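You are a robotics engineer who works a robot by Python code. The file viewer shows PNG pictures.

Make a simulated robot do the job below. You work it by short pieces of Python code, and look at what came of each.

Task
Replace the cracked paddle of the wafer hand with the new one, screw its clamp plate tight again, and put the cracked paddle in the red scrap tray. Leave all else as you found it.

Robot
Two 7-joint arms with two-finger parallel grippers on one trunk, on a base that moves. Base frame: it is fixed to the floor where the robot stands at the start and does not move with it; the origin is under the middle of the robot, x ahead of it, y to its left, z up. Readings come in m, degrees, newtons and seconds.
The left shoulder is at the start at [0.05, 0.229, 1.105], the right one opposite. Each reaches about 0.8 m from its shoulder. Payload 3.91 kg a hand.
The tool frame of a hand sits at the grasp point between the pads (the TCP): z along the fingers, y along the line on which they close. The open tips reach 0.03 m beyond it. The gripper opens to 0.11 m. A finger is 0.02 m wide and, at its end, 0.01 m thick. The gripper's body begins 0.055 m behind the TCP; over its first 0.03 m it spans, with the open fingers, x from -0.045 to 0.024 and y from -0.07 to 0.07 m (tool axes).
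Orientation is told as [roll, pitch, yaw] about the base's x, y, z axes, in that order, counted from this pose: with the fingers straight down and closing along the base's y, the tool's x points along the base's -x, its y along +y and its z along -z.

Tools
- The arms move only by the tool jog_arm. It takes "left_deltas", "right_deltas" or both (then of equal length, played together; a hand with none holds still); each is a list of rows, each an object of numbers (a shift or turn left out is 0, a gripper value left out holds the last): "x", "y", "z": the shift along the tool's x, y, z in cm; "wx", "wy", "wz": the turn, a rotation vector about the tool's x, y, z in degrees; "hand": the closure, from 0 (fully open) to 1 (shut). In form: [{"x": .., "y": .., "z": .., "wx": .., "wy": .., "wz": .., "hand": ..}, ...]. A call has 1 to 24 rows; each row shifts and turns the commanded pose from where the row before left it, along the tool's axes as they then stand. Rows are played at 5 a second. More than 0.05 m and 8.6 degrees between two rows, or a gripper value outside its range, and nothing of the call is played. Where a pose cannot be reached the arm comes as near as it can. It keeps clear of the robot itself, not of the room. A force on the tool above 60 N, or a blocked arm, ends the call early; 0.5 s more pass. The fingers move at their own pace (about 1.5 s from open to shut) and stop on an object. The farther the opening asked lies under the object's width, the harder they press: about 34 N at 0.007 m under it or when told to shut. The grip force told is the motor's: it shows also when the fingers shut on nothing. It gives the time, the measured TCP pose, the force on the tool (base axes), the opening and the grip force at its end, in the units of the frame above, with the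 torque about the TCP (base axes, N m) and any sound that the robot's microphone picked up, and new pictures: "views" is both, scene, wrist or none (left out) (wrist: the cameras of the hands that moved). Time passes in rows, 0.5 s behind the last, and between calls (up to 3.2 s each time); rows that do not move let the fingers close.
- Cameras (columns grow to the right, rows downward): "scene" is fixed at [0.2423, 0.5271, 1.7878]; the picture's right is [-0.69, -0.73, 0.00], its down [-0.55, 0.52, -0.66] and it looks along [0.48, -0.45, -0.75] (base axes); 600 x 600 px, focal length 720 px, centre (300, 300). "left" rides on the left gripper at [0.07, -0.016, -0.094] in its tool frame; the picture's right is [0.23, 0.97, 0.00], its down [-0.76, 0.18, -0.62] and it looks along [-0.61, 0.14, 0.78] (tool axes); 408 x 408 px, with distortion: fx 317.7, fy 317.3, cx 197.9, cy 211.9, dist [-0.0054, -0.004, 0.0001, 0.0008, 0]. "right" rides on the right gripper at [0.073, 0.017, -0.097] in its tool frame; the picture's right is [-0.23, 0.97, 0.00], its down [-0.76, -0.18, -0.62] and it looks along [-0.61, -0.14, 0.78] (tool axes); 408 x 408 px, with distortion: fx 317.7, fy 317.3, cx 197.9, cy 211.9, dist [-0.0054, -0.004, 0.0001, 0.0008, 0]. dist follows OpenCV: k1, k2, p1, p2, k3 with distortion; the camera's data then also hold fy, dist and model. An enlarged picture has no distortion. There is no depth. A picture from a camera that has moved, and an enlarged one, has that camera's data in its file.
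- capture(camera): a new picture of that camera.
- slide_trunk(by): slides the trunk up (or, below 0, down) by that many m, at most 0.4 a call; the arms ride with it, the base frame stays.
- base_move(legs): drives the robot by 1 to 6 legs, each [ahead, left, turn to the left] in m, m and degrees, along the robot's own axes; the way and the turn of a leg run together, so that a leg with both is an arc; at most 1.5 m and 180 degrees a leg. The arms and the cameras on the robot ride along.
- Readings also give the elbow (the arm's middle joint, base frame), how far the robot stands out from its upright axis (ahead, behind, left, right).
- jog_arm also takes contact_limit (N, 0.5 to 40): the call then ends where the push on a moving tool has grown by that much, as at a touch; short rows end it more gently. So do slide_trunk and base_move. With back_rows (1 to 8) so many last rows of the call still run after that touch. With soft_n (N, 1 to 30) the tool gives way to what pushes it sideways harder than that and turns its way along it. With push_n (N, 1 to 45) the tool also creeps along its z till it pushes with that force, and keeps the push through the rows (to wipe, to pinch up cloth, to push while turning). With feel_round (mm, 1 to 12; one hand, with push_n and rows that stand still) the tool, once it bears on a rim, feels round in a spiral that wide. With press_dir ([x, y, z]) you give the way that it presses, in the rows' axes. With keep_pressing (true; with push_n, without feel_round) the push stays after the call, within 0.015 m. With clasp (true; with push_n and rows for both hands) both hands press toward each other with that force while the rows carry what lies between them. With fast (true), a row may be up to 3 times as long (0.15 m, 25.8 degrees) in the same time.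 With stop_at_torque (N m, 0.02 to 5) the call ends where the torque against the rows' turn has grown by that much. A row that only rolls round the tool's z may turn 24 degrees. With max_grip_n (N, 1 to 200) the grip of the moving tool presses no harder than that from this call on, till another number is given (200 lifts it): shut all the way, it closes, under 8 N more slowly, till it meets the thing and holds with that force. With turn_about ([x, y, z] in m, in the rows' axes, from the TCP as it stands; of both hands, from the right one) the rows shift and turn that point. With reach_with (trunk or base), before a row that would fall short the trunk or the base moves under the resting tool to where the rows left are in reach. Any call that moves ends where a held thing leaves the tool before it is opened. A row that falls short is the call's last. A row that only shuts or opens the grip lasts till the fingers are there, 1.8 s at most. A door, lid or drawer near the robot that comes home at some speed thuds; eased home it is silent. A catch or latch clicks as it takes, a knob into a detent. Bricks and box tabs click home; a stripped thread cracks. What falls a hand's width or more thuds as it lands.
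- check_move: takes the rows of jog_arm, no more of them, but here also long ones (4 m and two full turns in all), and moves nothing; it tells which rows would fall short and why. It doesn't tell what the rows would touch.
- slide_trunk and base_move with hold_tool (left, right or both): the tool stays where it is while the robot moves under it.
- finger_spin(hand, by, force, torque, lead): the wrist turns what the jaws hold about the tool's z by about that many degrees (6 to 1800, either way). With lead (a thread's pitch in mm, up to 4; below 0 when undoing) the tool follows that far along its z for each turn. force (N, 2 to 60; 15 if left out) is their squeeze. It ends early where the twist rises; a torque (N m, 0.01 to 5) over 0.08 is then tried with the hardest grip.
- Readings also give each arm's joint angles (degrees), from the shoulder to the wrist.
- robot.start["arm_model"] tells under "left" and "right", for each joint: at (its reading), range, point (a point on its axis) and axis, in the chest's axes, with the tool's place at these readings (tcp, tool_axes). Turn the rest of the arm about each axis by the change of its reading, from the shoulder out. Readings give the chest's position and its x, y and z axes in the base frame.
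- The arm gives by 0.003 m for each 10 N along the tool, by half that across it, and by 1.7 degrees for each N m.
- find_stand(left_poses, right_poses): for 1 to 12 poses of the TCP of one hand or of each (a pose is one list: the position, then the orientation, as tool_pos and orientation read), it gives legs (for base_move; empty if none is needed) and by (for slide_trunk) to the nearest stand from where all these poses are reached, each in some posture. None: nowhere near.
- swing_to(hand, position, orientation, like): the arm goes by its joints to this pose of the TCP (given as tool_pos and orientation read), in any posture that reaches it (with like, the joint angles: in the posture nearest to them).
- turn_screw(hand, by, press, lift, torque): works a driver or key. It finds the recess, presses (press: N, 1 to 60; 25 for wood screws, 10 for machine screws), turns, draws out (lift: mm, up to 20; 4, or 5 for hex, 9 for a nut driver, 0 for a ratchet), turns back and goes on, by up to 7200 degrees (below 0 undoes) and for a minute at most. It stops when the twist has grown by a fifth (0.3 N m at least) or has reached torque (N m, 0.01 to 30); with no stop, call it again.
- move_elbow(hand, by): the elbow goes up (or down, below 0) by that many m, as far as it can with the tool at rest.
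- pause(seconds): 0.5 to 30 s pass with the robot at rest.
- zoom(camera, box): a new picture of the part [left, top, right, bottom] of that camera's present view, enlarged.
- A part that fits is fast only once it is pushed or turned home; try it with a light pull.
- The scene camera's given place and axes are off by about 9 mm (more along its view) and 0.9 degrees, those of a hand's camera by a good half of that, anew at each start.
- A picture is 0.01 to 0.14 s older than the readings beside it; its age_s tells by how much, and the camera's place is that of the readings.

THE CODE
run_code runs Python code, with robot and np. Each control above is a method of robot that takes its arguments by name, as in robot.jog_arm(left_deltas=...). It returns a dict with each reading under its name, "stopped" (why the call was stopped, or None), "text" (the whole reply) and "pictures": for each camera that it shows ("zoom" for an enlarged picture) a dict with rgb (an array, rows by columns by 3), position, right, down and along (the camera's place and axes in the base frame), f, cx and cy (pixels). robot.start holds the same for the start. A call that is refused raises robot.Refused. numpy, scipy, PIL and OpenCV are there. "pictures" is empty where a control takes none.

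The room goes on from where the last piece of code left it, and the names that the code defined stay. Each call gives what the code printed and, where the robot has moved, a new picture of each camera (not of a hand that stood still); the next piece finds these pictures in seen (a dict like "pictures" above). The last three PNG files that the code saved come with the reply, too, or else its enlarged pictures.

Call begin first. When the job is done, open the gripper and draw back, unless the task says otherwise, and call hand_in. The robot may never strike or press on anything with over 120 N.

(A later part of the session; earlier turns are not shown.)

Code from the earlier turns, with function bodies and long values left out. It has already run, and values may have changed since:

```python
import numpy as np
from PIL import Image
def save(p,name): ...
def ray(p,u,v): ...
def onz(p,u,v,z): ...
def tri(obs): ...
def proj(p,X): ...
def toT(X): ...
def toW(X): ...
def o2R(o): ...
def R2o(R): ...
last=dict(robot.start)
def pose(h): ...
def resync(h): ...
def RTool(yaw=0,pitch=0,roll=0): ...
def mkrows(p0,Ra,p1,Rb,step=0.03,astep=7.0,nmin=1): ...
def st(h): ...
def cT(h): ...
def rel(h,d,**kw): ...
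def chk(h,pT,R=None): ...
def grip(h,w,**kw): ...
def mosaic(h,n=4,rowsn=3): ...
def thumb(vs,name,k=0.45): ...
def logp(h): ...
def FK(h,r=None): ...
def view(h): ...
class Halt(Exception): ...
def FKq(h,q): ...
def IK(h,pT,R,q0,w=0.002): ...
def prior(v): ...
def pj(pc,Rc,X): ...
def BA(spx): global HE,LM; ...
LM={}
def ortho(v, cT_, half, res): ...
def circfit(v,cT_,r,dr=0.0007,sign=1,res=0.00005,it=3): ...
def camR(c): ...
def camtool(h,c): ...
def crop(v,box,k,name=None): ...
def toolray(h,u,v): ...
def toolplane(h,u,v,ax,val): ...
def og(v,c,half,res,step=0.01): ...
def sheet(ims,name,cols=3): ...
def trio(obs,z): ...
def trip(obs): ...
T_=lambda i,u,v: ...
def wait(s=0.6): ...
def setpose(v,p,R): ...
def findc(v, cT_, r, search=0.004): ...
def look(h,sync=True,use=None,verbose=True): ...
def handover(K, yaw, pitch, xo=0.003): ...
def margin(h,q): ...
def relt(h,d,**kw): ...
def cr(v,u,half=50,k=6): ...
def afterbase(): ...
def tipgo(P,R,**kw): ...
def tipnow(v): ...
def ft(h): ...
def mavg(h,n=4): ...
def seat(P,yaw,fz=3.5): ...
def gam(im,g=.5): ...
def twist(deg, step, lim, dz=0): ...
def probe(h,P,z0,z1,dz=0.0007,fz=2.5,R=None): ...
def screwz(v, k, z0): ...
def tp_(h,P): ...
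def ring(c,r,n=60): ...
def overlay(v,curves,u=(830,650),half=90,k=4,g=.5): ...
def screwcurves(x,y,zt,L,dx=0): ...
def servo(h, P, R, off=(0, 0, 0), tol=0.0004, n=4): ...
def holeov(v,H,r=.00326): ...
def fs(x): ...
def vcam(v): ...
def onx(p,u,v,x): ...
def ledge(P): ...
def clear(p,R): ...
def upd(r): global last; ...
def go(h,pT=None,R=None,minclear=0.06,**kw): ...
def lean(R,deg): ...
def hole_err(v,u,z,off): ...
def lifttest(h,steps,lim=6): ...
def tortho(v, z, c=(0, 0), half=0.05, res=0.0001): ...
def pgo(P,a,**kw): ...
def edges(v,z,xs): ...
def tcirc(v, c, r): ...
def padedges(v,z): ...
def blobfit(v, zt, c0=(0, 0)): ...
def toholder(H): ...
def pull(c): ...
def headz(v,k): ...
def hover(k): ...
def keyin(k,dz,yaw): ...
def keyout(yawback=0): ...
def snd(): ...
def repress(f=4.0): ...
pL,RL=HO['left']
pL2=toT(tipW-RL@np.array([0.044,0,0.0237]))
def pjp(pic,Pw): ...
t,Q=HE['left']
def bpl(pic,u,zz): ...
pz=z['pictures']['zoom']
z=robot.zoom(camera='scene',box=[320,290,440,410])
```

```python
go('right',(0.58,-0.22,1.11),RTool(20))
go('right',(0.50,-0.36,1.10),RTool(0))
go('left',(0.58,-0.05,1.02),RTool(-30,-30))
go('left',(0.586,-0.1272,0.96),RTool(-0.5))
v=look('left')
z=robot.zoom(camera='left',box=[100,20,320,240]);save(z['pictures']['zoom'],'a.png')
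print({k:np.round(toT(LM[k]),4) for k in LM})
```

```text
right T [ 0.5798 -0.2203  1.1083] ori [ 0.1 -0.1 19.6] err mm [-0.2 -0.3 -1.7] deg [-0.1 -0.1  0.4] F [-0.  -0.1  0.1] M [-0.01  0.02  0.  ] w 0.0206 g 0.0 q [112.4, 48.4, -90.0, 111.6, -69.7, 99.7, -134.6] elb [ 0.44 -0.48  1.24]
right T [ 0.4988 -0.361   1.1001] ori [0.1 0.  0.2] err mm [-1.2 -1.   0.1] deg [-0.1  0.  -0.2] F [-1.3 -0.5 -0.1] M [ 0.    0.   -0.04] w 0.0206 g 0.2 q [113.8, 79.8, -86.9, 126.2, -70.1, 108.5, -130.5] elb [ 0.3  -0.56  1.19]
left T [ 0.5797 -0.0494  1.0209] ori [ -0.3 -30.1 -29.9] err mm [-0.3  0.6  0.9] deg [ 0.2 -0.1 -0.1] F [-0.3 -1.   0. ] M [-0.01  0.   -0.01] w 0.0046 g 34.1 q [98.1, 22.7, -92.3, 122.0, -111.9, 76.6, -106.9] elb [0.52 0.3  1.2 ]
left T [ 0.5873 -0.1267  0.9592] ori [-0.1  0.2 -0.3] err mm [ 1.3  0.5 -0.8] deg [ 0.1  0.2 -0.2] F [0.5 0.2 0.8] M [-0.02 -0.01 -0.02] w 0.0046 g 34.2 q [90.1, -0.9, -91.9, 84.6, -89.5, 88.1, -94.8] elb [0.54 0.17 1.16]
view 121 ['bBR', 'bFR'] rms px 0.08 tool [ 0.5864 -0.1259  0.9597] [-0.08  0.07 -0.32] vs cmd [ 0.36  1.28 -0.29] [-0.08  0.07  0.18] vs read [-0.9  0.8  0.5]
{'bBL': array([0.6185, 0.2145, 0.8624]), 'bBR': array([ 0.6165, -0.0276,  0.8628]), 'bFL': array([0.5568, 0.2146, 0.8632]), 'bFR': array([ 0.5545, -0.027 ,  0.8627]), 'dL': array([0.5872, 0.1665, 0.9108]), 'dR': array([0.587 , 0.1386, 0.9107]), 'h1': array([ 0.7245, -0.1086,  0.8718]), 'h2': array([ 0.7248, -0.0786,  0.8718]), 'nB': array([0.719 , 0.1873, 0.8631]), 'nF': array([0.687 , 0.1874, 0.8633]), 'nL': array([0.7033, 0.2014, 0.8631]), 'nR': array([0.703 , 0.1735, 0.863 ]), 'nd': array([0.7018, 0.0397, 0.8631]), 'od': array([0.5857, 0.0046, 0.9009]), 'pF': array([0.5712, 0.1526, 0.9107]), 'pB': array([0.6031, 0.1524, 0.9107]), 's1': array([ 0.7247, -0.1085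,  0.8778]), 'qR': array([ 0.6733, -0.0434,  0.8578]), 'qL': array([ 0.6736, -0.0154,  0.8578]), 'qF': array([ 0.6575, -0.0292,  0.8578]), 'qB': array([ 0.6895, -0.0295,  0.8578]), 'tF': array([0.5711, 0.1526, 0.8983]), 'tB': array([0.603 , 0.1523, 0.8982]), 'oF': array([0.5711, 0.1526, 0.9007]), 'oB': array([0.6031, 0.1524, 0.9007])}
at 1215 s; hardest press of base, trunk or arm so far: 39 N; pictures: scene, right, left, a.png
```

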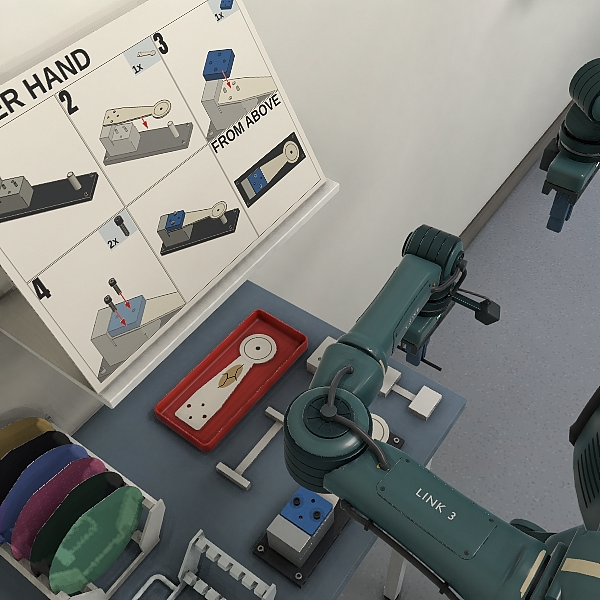

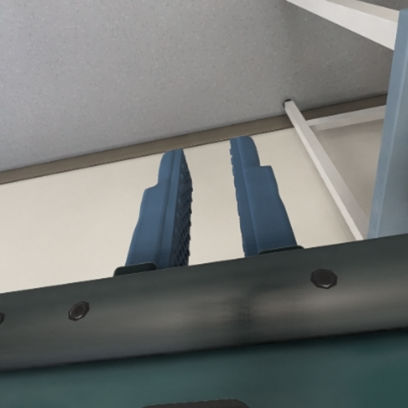

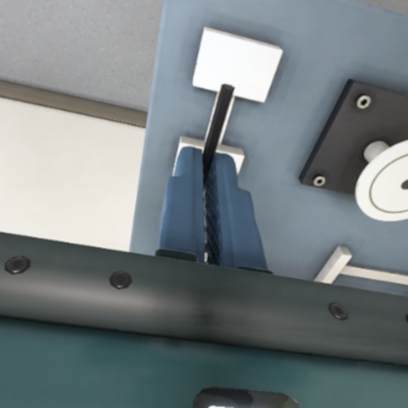

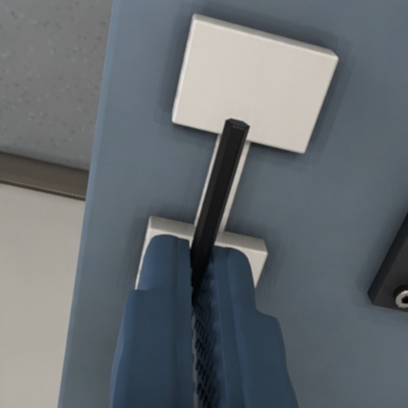

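```python
pz=z['pictures']['zoom'];p,R=v['tool'];t,Q=HE['left'];pc=p+R@t;Rc=R@Q
def bpw(u,zz):
    d=Rc@np.array([(u[0]-pz['cx'])/pz['f'],(u[1]-pz['cy'])/pz['f'],1]);return toT(pc+d*(zz-pc[2])/d[2])
for u in [(193,20),(338,58),(304,153),(172,122),(149,228),(268,252)]:print(u,bpw(u,0.860))
s=robot.start['pictures']['scene']['rgb']
Image.fromarray(s[340:440,350:460]).resize((770,700),Image.LANCZOS).save('a.png')
servo('left',np.array([0.586,-0.1272,0.905]),RTool(-0.5),n=2)
z=robot.zoom(camera='scene',box=[350,330,460,440]);save(z['pictures']['zoom'],'b.png')
z=robot.zoom(camera='left',box=[100,20,320,240]);save(z['pictures']['zoom'],'c.png')
```

```text
(193, 20) [ 0.5377 -0.1361  0.86  ]
(338, 58) [ 0.538  -0.0885  0.86  ]
(304, 153) [ 0.5692 -0.0887  0.86  ]
(172, 122) [ 0.5689 -0.1361  0.86  ]
(149, 228) [ 0.6091 -0.1365  0.86  ]
(268, 252) [ 0.6091 -0.0891  0.86  ]
servo ['bBR'] err mm [-0.52  0.46  0.45] ori [-0.09  0.1  -0.4 ]
servo ['bBR'] err mm [ 0.1  -0.28  0.25] ori [-0.1  0.1 -0.4]
at 1218 s; hardest press of base, trunk or arm so far: 39 N; pictures: scene, left, a.png, b.png, c.png
```

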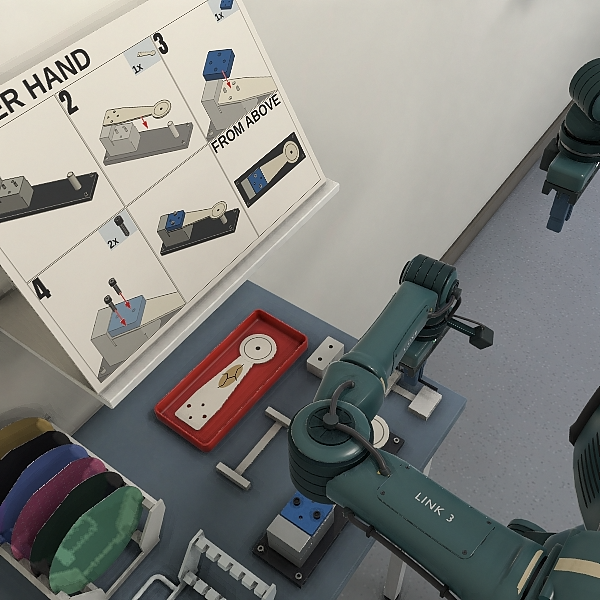

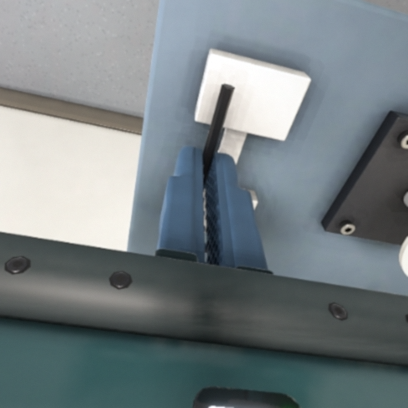

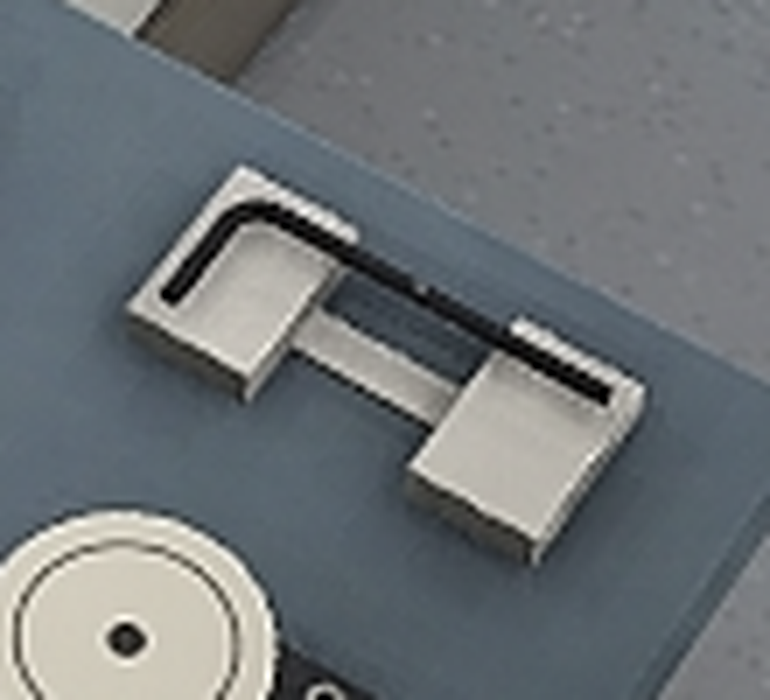

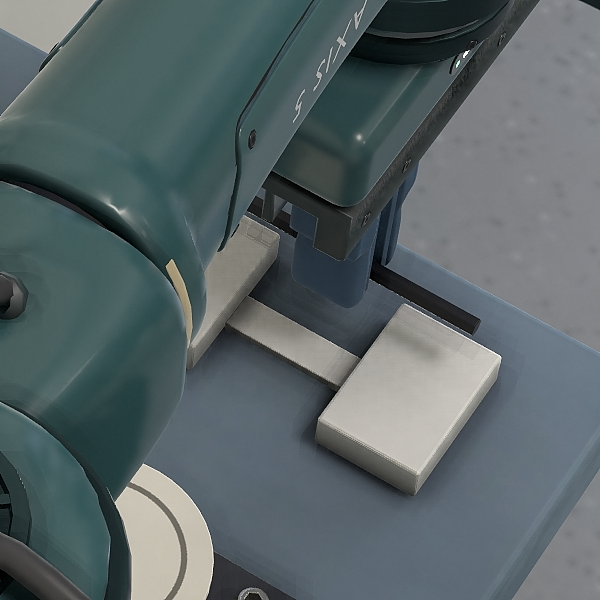

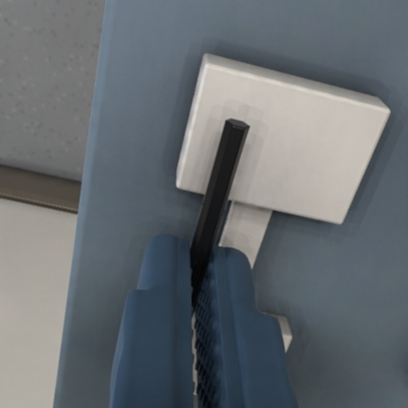

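```python
go('left',(0.586,-0.1272,0.890),step=0.005,contact_limit=4)
o=probe('left',(0.586,-0.1272),0.889,0.883,0.0007,1.5)
st('left')
z=robot.zoom(camera='left',box=[150,50,290,190]);save(z['pictures']['zoom'],'c.png')
```

```text
left T [ 0.5871 -0.1275  0.8905] ori [ 0.   0.  -0.3] err mm [ 1.1 -0.3  0.5] deg [ 0.   0.  -0.2] F [-0.2 -0.2  0.4] M [0.   0.02 0.02] w 0.0046 g 34.1 q [83.8, -1.9, -97.5, 82.4, -95.2, 81.9, -95.4] elb [0.54 0.16 1.12]
0.889 [-0.206  -0.0091 -0.61  ] [ 0.01 -0.02  0.03]
0.8883 [-0.0224  0.3413  2.51  ] [0.05 0.02 0.  ]
left T [ 0.587  -0.1276  0.8903] ori [ 0.   0.1 -0.3] err mm [ 1.  -0.4  2. ] deg [ 0.   0.1 -0.2] F [0.1 0.4 2.4] M [0.05 0.02 0.  ] w 0.0046 g 33.7 q [83.7, -1.9, -97.5, 82.3, -95.2, 81.9, -95.5] elb [0.54 0.16 1.12]
at 1221 s; hardest press of base, trunk or arm so far: 39 N; pictures: scene, left, c.png
```

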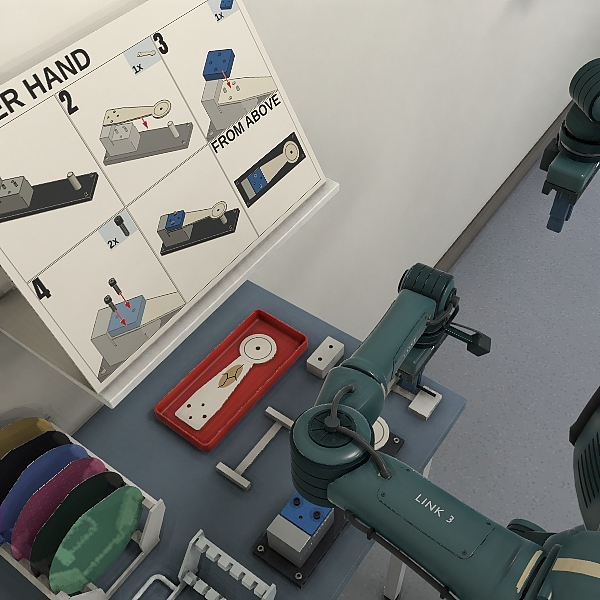

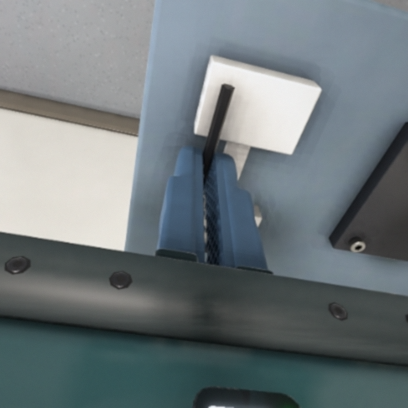

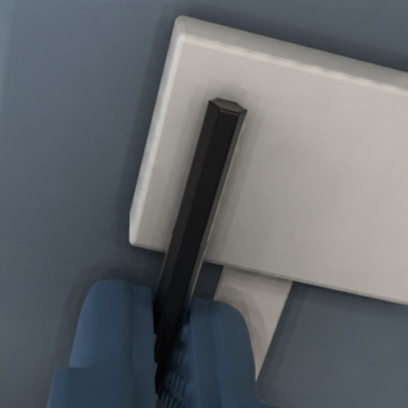

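```python
grip('left',0.009)
wait()
grip('left',0.016)
z=robot.zoom(camera='left',box=[150,50,290,190]);save(z['pictures']['zoom'],'a.png')
rel('left',[0,0,0.02],step=0.005,contact_limit=4)
rel('left',[0.0,0,0.06],step=0.02)
z=robot.zoom(camera='left',box=[120,40,320,240]);save(z['pictures']['zoom'],'b.png')
```

```text
left T [ 0.5868 -0.1274  0.8889] ori [ 0.1  0.1 -0.3] err mm [ 0.8 -0.2  0.6] deg [-0.1  0.1 -0.2] F [ 0.1 -0.3  0.2] M [-0.   -0.01 -0.02] w 0.0091 g 0.0 q [83.7, -1.9, -97.6, 82.3, -95.3, 81.8, -95.4] elb [0.54 0.16 1.12]
left T [ 0.5868 -0.1274  0.8891] ori [ 0.   0.1 -0.3] err mm [ 0.8 -0.2  0.8] deg [ 0.   0.1 -0.2] F [-0.6 -0.6 -0.8] M [-0.02 -0.01  0.01] w 0.0164 g 0.0 q [83.7, -1.9, -97.6, 82.3, -95.3, 81.8, -95.4] elb [0.54 0.16 1.12]
left T [ 0.5878 -0.1273  0.9088] ori [ 0.   0.  -0.3] err mm [ 1.8 -0.1  0.5] deg [ 0.   0.  -0.2] F [ 0.1 -0.1  0.8] M [ 0.02 -0.01 -0.01] w 0.0164 g 0.2 q [85.5, -1.6, -96.1, 83.2, -93.7, 83.5, -95.1] elb [0.54 0.17 1.13]
left T [ 0.5854 -0.1273  0.9698] ori [ 0.   0.1 -0.3] err mm [-0.6 -0.1  1.5] deg [ 0.   0.1 -0.2] F [-0.5  0.   0. ] M [0.03 0.04 0.  ] w 0.0164 g 0.0 q [91.0, -1.1, -91.3, 84.7, -88.8, 88.7, -94.6] elb [0.54 0.17 1.16]
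at 1225 s; hardest press of base, trunk or arm so far: 39 N; pictures: scene, left, a.png, b.png
```

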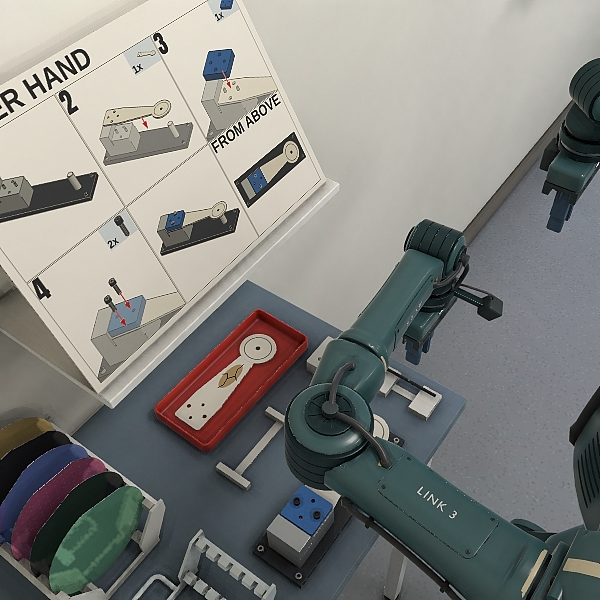

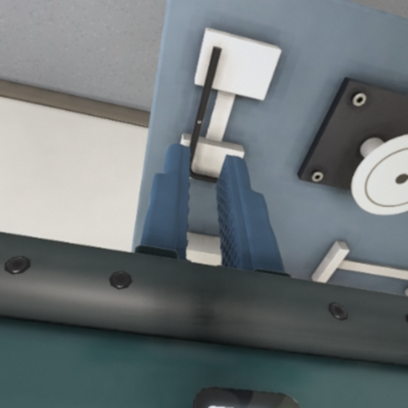

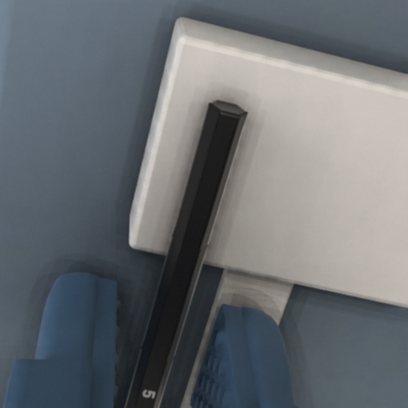

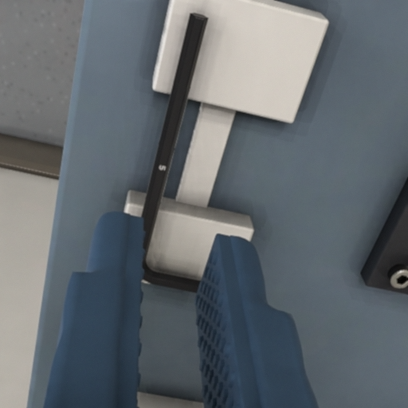

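```python
go('left',(0.56,-0.08,1.03),RTool(0))
grip('left',0.10);grip('right',0.10)
go('left',(0.60,0.09,1.03),RTool(10))
z=robot.zoom(camera='left',box=[20,0,390,250]);save(z['pictures']['zoom'],'a.png')
go('left',(0.50,0.20,1.10),RTool(10))
go('left',(0.43,0.26,1.11),RTool(10))
r=robot.capture(camera='scene');s1=r['pictures']['scene']['rgb']
s0=robot.start['pictures']['scene']['rgb']
Image.fromarray(np.hstack([s0,s1])).save('b.png')
print(last['text'][-400:])
```

```text
left T [ 0.5604 -0.0787  1.0299] ori [0.1 0.  0.2] err mm [ 0.4  1.3 -0.1] deg [-0.1  0.  -0.2] F [ 0.1 -0.3  0.5] M [-0.03  0.03 -0.01] w 0.0164 g 0.1 q [96.5, 8.0, -85.9, 97.8, -82.9, 94.2, -89.6] elb [0.54 0.22 1.19]
left T [ 0.5607 -0.0791  1.0302] ori [0.1 0.1 0.2] err mm [0.7 0.9 0.2] deg [-0.1  0.1 -0.2] F [-0.5  0.3  0. ] M [-0.03 -0.03  0.  ] w 0.1003 g 0.0 q [96.5, 7.9, -85.8, 97.6, -82.8, 94.2, -89.7] elb [0.54 0.22 1.19]
right T [ 0.499  -0.3606  1.1   ] ori [-0.   0.2 -0.1] err mm [-1.  -0.6  0. ] deg [-0.   0.2  0.1] F [-0.6  0.4 -1.3] M [0.02 0.03 0.  ] w 0.0998 g 0.0 q [113.5, 79.9, -87.2, 126.4, -70.5, 108.1, -130.0] elb [ 0.3  -0.57  1.19]
left T [0.6007 0.0892 1.0296] ori [-0.4  0.1  9.9] err mm [ 0.7 -0.8 -0.4] deg [0.4 0.1 0.1] F [-0.8 -0.4  0.3] M [0.04 0.   0.01] w 0.1003 g 0.0 q [94.9, 37.4, -84.5, 109.4, -83.3, 96.3, -97.5] elb [0.49 0.37 1.18]
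left T [0.5004 0.2    1.0993] ori [ 0.1 -0.1  9.9] err mm [ 0.4  0.  -0.7] deg [-0.1 -0.1  0.1] F [ 1.   0.4 -0.3] M [0.01 0.02 0.02] w 0.1003 g 0.1 q [103.3, 62.9, -75.7, 129.6, -68.1, 105.7, -99.5] elb [0.39 0.46 1.2 ]
left T [0.4291 0.26   1.1103] ori [ 0.1 -0.1  9.9] err mm [-0.9 -0.   0.3] deg [-0.1 -0.1  0.1] F [-0.2 -0.2  0.1] M [-0.05  0.    0.01] w 0.1003 g 0.0 q [105.6, 81.8, -69.2, 139.5, -59.5, 110.8, -106.2] elb [0.29 0.5  1.18]
9, -0.494, 1.1891]
left joints allow a turn about the tool's z of: [60.0, -280.0]
trunk travel left (down, up): [-0.38, 0.123]
robot x, y, heading: [0.1857, 0.0051, 11.5]
stands out: [0.363, 0.295, 0.596, 0.594]
chest position: [0.187, 0.0055, 1.1601]
chest axes: [[0.9798, 0.2002, -0.0001], [-0.2002, 0.9798, 0.0], [0.0001, 0.0, 1.0]]
hardest press of base, trunk or arm so far: 39 N
stops so far: 1
at 1233 s; hardest press of base, trunk or arm so far: 39 N; pictures: scene, right, left, a.png, b.png
```

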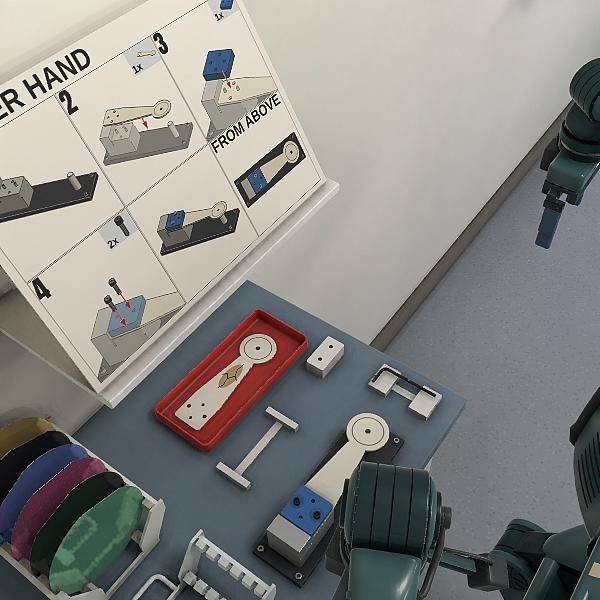

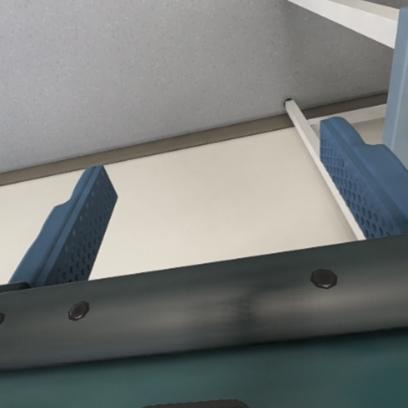

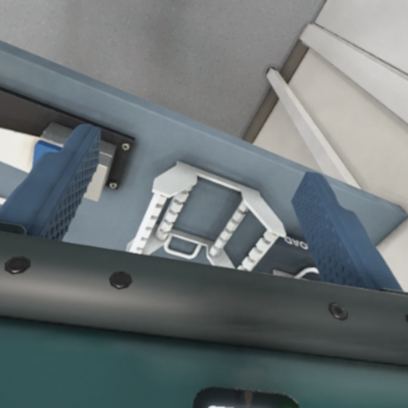

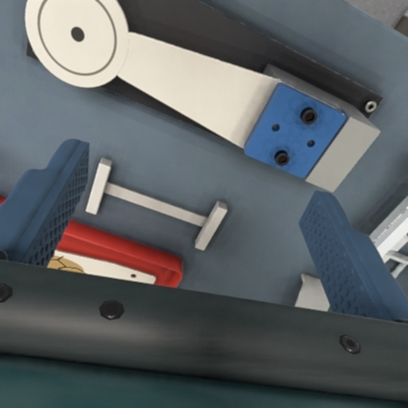

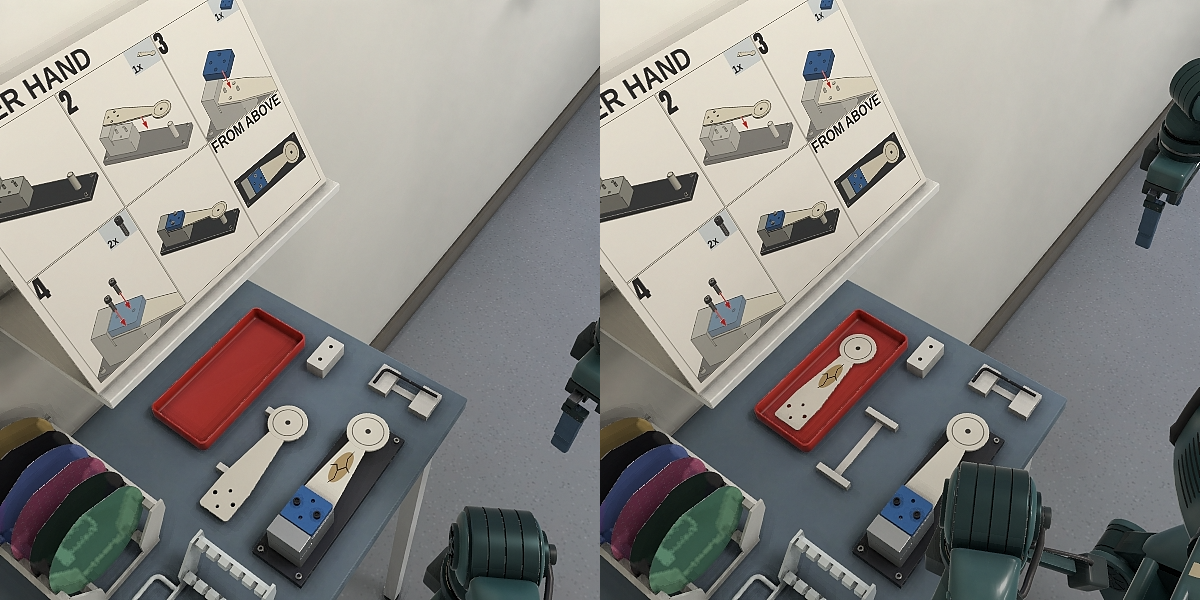

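```python
wait(2)
z=robot.zoom(camera='scene',box=[230,395,420,585]);save(z['pictures']['zoom'],'a.png')
z=robot.zoom(camera='scene',box=[140,290,320,470]);save(z['pictures']['zoom'],'b.png')
z=robot.zoom(camera='scene',box=[295,310,455,470]);save(z['pictures']['zoom'],'c.png')
st('left');st('right')
```

```text
left T [0.4294 0.2597 1.1105] ori [0.2 0.  9.9] err mm [-0.6 -0.3  0.5] deg [-0.2 -0.   0.1] F [-0.9  0.2  0.6] M [0.   0.02 0.01] w 0.1003 g 0.1 q [105.6, 81.6, -69.2, 139.4, -59.5, 110.8, -106.1] elb [0.29 0.5  1.18]
right T [ 0.4992 -0.3609  1.1   ] ori [-0.   0.2 -0.1] err mm [-0.8 -0.9  0. ] deg [-0.   0.2  0.1] F [ 0.2 -0.   0.1] M [-0.05 -0.03  0.  ] w 0.0998 g 0.1 q [113.4, 80.0, -87.2, 126.5, -70.6, 108.0, -130.1] elb [ 0.3  -0.57  1.19]
at 1235 s; hardest press of base, trunk or arm so far: 39 N; pictures: scene, a.png, b.png, c.png
```

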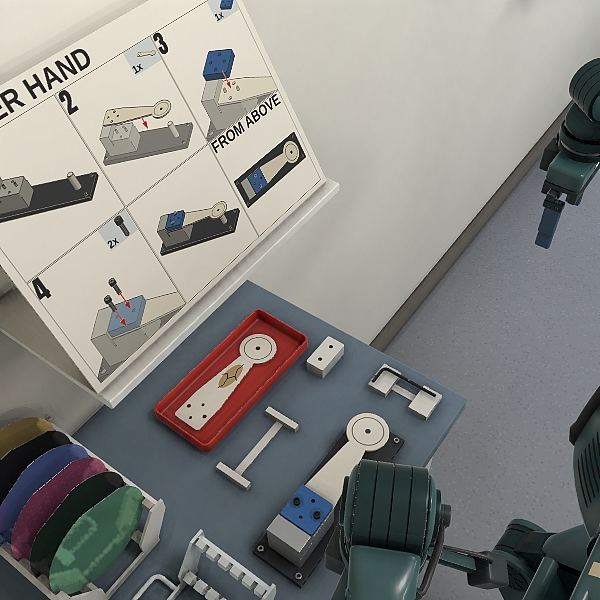

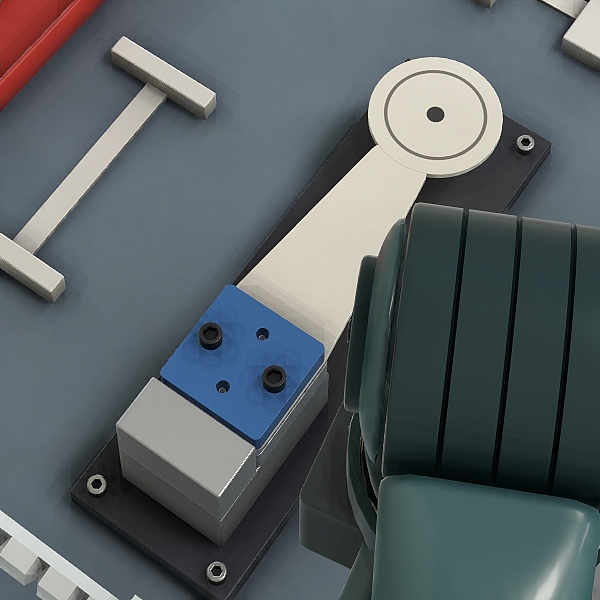

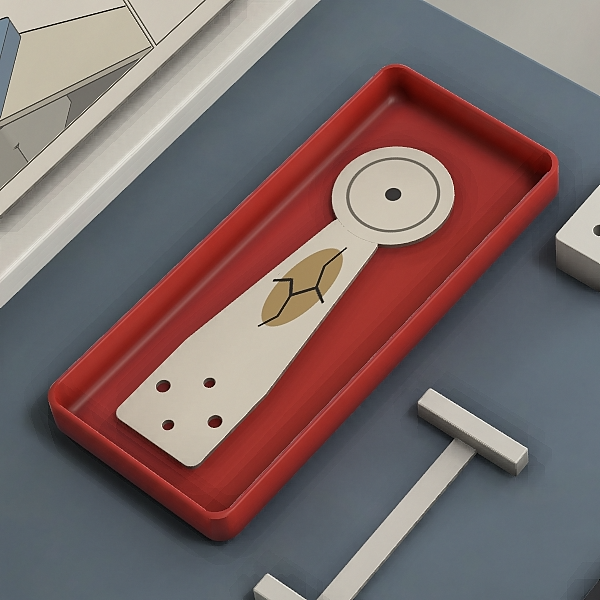

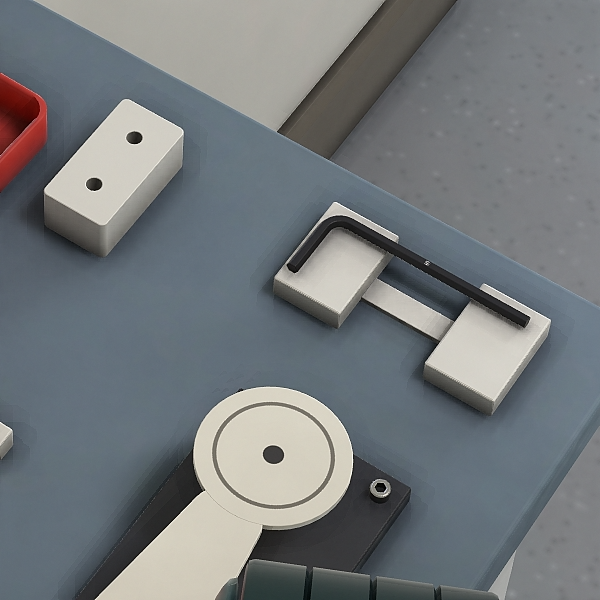

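Request:
hand_in()

```text
Handed in.
```

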